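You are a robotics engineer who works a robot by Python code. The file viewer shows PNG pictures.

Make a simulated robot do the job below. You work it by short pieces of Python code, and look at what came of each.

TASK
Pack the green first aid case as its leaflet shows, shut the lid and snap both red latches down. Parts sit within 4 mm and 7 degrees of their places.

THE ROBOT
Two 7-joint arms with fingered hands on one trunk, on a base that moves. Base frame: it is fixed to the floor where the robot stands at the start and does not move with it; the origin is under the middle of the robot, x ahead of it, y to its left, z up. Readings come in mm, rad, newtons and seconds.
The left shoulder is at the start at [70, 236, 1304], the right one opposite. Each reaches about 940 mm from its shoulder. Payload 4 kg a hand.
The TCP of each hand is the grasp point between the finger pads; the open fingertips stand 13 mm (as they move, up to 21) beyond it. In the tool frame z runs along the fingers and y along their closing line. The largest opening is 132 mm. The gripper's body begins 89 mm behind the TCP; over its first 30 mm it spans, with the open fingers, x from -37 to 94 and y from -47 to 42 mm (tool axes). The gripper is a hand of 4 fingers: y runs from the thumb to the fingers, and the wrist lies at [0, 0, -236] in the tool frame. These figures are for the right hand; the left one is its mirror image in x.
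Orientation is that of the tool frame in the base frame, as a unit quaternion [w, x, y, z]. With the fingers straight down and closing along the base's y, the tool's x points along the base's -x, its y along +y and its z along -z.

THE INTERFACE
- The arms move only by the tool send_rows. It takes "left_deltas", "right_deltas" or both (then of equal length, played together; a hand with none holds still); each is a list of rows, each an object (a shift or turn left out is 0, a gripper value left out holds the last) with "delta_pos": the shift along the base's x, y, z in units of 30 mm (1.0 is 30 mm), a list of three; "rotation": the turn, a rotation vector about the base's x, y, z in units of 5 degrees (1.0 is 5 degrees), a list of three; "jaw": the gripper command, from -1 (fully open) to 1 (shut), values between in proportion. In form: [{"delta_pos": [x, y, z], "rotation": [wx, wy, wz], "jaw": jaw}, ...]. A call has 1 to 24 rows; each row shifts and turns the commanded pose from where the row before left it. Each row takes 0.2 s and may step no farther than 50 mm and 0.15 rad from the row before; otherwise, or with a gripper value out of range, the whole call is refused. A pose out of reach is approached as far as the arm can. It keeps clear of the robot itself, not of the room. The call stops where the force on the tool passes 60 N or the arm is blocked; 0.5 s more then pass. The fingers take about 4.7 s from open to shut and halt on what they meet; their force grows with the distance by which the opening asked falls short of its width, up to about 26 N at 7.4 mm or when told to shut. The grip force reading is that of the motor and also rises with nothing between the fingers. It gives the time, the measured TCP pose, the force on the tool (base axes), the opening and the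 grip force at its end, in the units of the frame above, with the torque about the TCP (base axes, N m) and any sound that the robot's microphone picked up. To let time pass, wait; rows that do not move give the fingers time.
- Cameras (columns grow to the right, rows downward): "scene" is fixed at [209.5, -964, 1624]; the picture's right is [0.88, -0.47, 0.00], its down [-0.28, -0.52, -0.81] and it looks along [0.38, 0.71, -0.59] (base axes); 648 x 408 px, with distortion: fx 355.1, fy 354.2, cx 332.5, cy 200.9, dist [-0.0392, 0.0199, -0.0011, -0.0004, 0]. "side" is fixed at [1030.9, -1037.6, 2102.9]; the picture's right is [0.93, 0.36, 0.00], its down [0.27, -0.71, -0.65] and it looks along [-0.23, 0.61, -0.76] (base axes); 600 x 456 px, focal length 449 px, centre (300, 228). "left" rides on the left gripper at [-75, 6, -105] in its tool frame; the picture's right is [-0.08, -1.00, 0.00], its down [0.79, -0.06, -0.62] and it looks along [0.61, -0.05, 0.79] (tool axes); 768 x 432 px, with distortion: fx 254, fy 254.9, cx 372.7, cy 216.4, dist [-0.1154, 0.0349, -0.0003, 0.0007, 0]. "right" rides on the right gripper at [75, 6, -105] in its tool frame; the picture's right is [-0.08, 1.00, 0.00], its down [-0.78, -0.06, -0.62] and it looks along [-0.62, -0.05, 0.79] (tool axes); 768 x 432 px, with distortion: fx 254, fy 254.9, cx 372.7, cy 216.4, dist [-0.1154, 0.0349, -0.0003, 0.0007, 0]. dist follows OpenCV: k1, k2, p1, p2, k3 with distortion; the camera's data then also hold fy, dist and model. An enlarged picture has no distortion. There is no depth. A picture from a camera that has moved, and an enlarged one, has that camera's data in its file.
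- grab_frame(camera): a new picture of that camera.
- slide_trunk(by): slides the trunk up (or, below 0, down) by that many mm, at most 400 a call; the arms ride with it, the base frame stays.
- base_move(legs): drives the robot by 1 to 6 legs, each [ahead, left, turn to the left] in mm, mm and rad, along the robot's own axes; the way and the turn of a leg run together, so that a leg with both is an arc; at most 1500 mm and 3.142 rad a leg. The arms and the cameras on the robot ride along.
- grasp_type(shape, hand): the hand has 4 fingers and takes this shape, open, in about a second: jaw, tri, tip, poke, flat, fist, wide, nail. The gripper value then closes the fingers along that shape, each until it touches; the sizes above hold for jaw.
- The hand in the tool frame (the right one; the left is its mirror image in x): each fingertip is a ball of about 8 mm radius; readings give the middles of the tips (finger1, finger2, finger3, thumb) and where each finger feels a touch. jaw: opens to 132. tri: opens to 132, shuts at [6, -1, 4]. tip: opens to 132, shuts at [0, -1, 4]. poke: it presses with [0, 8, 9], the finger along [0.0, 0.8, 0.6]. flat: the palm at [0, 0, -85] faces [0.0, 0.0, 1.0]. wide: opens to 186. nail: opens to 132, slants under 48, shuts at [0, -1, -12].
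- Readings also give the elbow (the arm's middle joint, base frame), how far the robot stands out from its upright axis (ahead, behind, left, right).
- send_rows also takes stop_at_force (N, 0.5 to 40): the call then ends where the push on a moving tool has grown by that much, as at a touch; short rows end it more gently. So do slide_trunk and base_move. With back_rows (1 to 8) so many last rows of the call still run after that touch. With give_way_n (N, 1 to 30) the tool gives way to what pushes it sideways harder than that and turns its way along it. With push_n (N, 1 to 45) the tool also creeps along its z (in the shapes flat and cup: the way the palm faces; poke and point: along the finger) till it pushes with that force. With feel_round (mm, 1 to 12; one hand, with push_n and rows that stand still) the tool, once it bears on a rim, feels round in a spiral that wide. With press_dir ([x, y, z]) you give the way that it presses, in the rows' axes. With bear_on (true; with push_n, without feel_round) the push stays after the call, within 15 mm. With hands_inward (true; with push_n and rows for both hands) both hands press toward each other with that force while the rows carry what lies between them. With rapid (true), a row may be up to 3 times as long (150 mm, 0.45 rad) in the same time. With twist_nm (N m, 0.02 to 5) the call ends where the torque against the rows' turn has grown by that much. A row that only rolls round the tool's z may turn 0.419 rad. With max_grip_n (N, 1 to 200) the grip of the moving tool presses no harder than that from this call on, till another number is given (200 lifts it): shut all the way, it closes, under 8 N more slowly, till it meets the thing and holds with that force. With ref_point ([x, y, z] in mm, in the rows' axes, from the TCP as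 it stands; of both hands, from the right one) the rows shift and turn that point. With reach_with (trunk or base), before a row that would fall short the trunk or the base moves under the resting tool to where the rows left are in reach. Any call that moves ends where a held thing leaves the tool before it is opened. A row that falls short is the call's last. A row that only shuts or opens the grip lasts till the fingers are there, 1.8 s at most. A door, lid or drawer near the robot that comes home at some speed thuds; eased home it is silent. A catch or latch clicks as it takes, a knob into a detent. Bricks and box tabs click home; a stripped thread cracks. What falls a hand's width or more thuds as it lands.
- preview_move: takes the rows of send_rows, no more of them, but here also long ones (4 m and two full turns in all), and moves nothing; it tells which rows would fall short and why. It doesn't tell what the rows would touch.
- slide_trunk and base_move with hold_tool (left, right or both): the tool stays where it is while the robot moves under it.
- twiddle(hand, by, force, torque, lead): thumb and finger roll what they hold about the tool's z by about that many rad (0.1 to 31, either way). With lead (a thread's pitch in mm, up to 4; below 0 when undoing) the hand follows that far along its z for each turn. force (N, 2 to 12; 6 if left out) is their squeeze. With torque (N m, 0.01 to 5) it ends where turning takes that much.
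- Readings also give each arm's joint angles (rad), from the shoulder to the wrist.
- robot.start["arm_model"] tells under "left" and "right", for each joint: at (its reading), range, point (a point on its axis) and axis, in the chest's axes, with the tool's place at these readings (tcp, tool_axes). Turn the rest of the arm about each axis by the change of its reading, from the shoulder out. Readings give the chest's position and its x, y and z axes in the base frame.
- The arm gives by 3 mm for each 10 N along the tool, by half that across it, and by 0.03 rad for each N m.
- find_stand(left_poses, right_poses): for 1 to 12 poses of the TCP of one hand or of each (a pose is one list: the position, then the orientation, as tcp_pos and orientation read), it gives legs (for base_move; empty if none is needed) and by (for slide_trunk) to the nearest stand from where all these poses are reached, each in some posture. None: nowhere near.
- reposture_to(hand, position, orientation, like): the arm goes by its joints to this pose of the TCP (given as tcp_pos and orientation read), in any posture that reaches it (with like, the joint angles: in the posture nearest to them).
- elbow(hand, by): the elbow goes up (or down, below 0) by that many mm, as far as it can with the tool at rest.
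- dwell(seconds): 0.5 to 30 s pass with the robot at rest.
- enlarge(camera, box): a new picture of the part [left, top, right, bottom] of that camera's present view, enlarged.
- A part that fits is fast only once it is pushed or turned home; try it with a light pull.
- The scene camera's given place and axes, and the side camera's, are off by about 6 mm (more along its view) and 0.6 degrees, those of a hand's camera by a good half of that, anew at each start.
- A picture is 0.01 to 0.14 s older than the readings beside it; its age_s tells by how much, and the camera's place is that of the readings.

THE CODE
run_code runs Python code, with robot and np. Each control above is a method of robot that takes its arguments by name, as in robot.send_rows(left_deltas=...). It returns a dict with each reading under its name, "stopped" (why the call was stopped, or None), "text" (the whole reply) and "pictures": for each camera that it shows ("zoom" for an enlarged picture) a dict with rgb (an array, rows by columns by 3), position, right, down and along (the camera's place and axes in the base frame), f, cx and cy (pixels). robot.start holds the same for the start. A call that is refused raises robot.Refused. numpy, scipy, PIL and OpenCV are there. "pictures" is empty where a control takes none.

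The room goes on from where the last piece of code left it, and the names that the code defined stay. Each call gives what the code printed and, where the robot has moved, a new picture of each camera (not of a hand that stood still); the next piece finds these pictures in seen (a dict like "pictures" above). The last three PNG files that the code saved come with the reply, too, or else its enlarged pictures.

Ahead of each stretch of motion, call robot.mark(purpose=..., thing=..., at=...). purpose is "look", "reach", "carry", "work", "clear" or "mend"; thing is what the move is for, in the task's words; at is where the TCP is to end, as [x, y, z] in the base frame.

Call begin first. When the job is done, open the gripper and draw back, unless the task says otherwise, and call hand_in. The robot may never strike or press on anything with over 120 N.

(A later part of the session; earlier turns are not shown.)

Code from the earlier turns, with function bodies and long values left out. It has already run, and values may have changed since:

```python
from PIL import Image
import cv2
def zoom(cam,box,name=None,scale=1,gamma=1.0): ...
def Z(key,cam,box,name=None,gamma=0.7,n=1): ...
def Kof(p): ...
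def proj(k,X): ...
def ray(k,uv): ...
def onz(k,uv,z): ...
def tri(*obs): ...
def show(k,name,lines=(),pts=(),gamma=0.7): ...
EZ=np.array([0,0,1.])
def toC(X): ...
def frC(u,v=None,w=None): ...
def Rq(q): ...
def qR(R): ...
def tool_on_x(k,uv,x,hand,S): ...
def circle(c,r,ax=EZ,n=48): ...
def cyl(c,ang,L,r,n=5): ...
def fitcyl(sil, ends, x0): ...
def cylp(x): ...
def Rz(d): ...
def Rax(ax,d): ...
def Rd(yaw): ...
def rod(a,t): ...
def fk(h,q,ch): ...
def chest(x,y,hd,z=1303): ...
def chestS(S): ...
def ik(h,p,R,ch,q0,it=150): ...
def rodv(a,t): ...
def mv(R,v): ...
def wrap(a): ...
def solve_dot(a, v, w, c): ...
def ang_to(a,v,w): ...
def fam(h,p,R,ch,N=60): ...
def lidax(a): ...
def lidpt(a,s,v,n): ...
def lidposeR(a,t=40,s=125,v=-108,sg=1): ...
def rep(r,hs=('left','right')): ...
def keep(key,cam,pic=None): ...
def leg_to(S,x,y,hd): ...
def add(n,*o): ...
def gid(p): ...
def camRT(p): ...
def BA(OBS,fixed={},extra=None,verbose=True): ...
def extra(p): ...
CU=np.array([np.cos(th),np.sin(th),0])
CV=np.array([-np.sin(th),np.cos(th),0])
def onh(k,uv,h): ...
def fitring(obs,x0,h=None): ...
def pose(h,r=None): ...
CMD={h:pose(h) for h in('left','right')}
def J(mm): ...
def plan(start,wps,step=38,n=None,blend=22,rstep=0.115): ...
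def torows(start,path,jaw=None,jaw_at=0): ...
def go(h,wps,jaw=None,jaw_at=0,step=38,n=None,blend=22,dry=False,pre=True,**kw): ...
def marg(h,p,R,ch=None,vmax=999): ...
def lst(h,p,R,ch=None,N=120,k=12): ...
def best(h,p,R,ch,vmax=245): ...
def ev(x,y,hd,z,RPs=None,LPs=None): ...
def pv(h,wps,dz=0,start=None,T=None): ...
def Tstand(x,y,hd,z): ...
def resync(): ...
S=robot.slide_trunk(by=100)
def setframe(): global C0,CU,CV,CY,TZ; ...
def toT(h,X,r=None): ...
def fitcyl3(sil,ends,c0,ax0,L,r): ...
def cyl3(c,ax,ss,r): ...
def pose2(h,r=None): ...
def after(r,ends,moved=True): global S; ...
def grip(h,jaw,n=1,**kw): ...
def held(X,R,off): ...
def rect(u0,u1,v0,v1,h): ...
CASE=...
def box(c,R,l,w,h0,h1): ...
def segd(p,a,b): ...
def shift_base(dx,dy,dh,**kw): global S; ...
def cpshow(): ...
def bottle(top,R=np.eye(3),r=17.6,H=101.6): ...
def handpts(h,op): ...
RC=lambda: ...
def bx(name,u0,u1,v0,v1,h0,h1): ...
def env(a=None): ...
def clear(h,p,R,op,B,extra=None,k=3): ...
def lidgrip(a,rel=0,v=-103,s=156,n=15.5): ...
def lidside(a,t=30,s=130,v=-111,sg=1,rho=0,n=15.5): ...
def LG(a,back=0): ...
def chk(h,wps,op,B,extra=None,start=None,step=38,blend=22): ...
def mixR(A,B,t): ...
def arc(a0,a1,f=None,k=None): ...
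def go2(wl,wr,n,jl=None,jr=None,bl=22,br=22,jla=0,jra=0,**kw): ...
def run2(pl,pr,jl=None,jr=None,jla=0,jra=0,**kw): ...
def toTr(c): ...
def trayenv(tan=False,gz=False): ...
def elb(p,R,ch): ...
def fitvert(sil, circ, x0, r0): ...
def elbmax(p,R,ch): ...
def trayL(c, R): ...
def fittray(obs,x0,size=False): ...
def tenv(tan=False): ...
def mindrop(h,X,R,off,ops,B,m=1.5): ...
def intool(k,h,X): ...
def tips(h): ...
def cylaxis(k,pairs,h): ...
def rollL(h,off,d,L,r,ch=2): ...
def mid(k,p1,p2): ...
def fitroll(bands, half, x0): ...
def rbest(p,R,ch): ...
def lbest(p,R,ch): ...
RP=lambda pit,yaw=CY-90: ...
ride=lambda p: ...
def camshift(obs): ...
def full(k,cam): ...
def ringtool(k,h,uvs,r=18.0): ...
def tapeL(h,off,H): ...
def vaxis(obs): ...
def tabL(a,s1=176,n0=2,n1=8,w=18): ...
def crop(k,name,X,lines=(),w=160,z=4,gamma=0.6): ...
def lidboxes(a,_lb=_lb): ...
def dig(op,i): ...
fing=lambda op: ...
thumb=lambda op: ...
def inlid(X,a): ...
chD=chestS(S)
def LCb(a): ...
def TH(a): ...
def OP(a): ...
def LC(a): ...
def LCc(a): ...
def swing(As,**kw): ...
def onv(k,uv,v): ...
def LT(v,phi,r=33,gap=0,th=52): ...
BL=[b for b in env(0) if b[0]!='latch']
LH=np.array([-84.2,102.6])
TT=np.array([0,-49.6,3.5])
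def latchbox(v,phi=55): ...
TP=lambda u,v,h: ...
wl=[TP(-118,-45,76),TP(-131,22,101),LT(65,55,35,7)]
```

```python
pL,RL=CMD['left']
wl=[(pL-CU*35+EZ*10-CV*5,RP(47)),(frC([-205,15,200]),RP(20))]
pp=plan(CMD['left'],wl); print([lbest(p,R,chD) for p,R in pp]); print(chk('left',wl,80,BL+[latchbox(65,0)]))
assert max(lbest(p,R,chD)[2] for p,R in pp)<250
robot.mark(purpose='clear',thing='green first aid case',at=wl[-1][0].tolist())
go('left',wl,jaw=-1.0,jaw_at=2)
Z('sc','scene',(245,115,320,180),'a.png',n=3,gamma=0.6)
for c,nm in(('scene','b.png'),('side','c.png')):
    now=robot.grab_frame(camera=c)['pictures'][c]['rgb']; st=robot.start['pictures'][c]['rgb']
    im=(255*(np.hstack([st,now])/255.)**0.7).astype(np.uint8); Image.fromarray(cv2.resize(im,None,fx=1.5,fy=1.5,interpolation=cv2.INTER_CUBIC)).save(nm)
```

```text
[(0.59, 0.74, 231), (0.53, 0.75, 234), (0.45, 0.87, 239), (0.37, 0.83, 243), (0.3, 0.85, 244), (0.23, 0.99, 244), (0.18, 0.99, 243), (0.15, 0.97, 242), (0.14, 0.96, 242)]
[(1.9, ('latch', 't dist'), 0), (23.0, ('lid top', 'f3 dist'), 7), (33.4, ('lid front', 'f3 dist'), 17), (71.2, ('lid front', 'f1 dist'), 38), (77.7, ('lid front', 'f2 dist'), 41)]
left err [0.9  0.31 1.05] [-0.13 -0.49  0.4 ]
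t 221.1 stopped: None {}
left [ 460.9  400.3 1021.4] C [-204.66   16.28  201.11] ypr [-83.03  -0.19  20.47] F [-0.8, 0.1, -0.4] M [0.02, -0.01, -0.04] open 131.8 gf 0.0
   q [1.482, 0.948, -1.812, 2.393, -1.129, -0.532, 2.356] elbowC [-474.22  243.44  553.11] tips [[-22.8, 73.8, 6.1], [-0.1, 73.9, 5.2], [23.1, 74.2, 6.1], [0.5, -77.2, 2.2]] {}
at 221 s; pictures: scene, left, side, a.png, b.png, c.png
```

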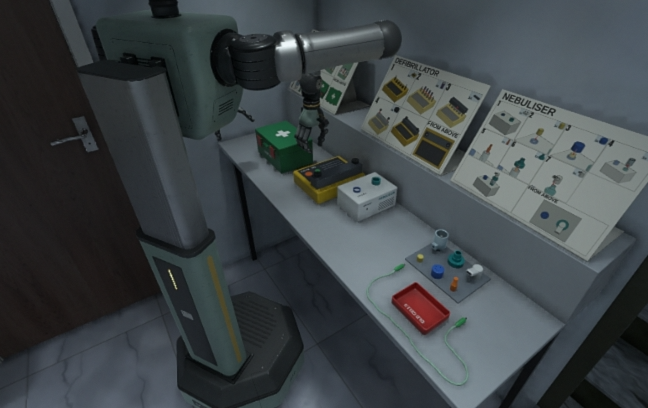

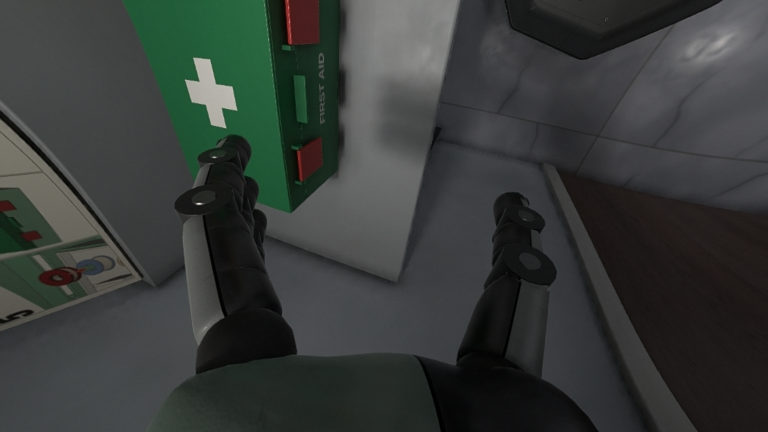

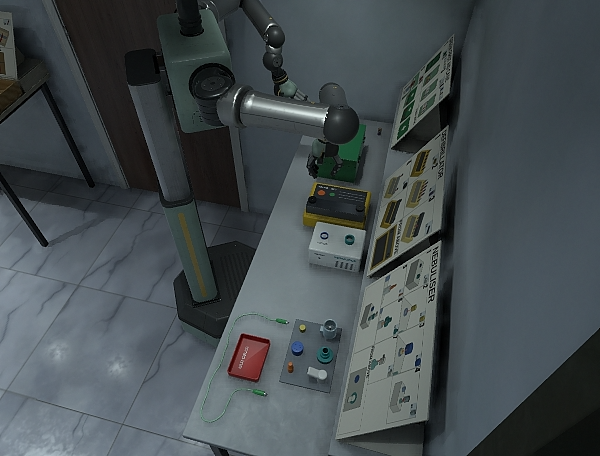

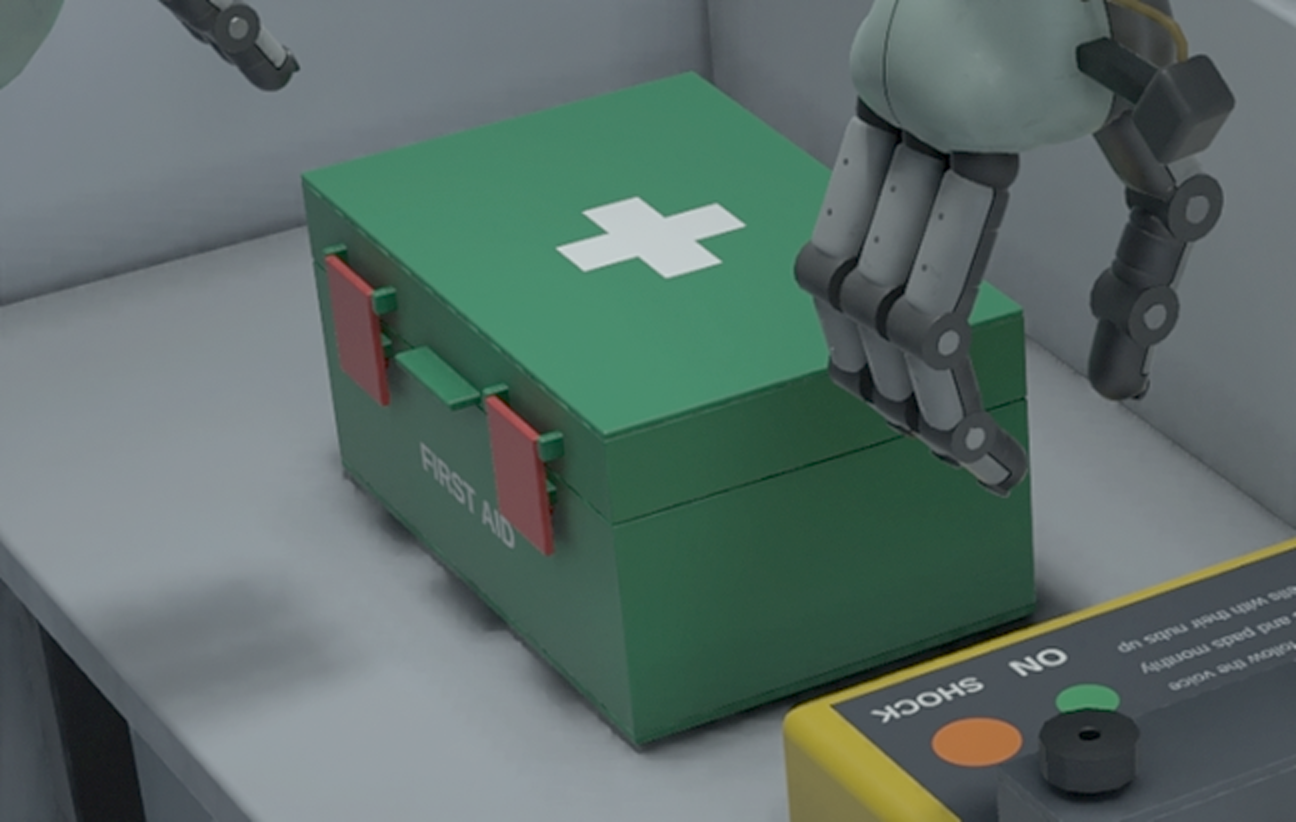

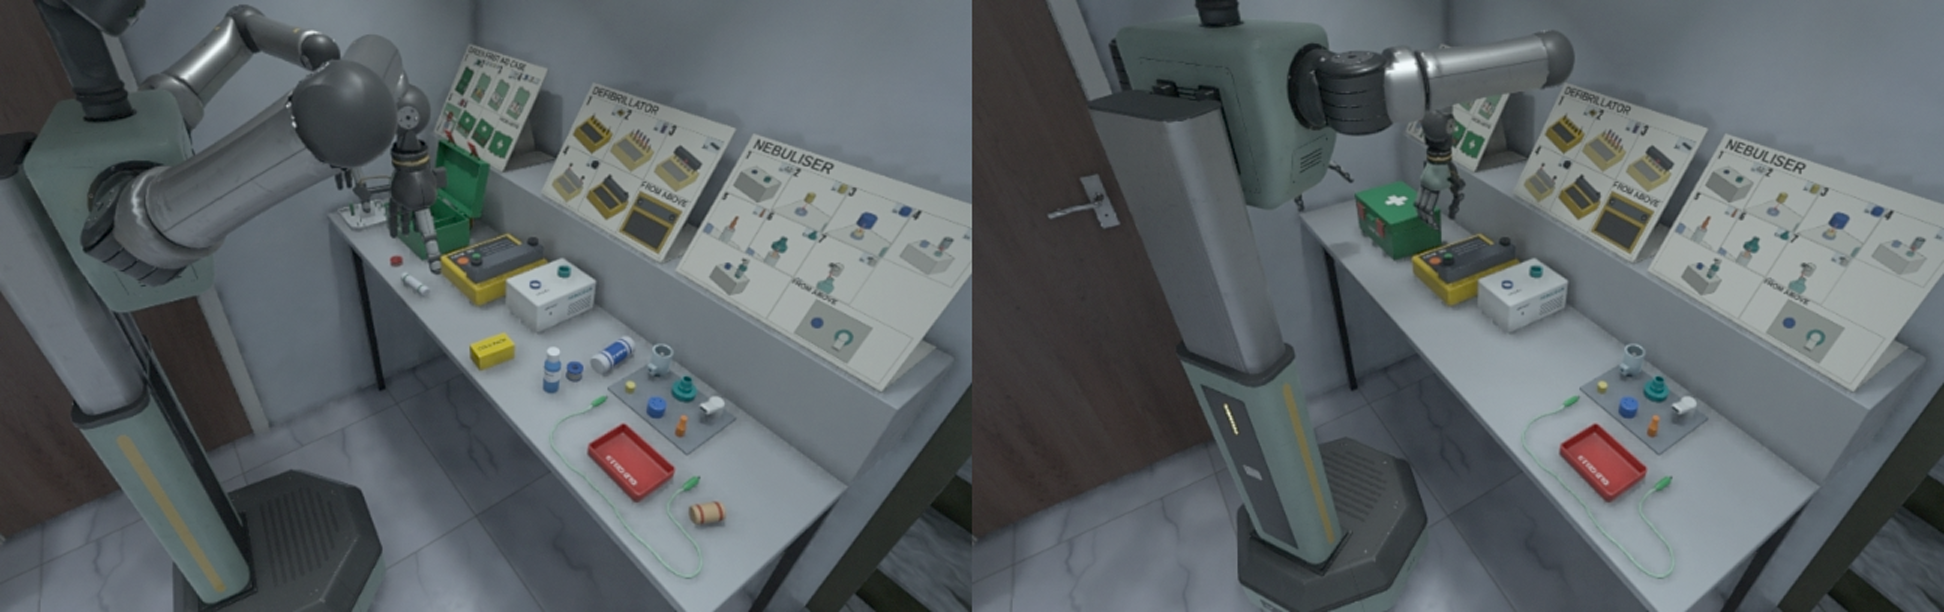

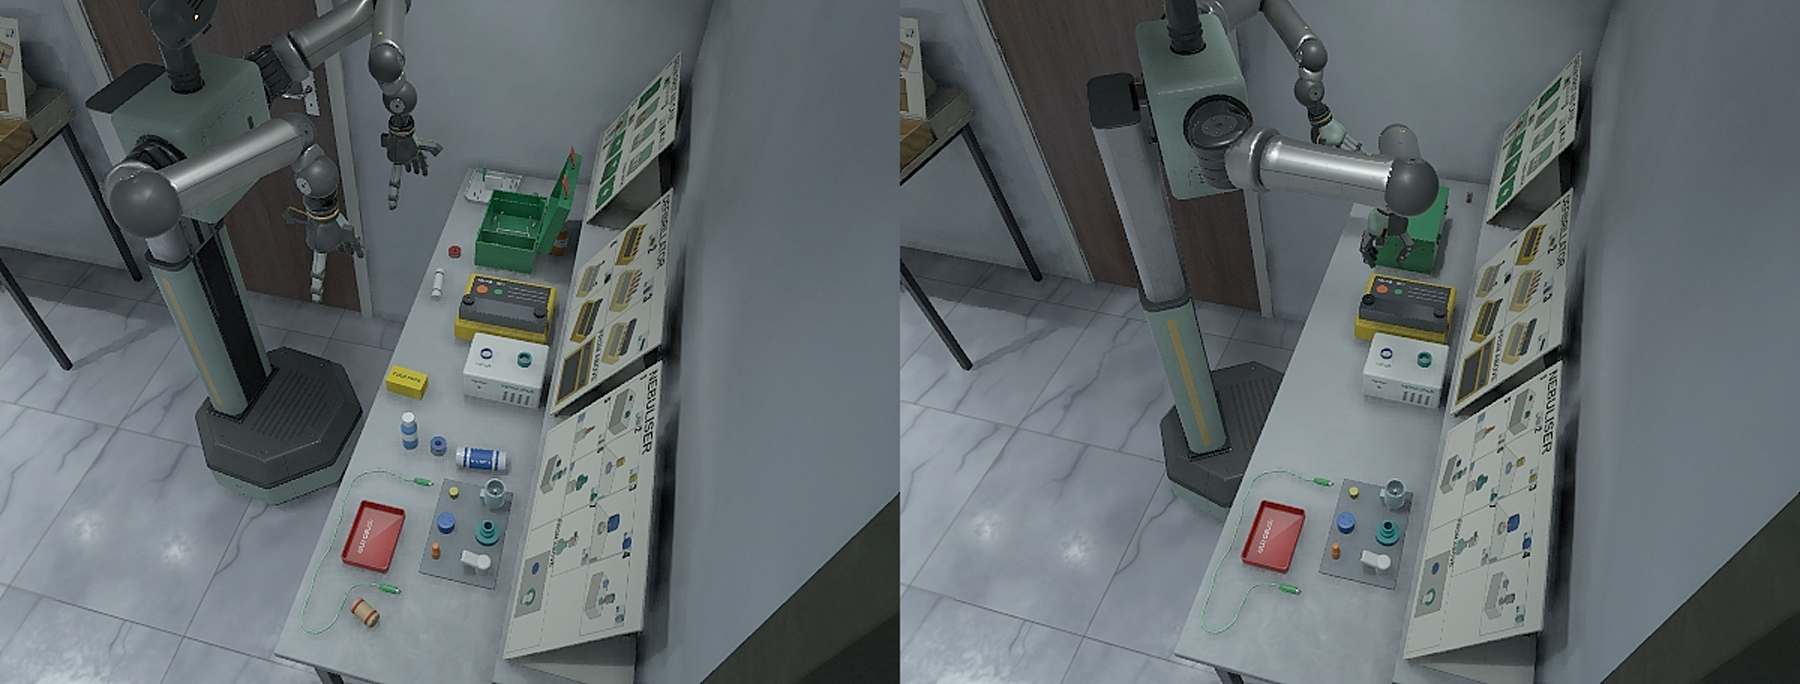

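Request:
hand_in()

```text
Handed in.
```

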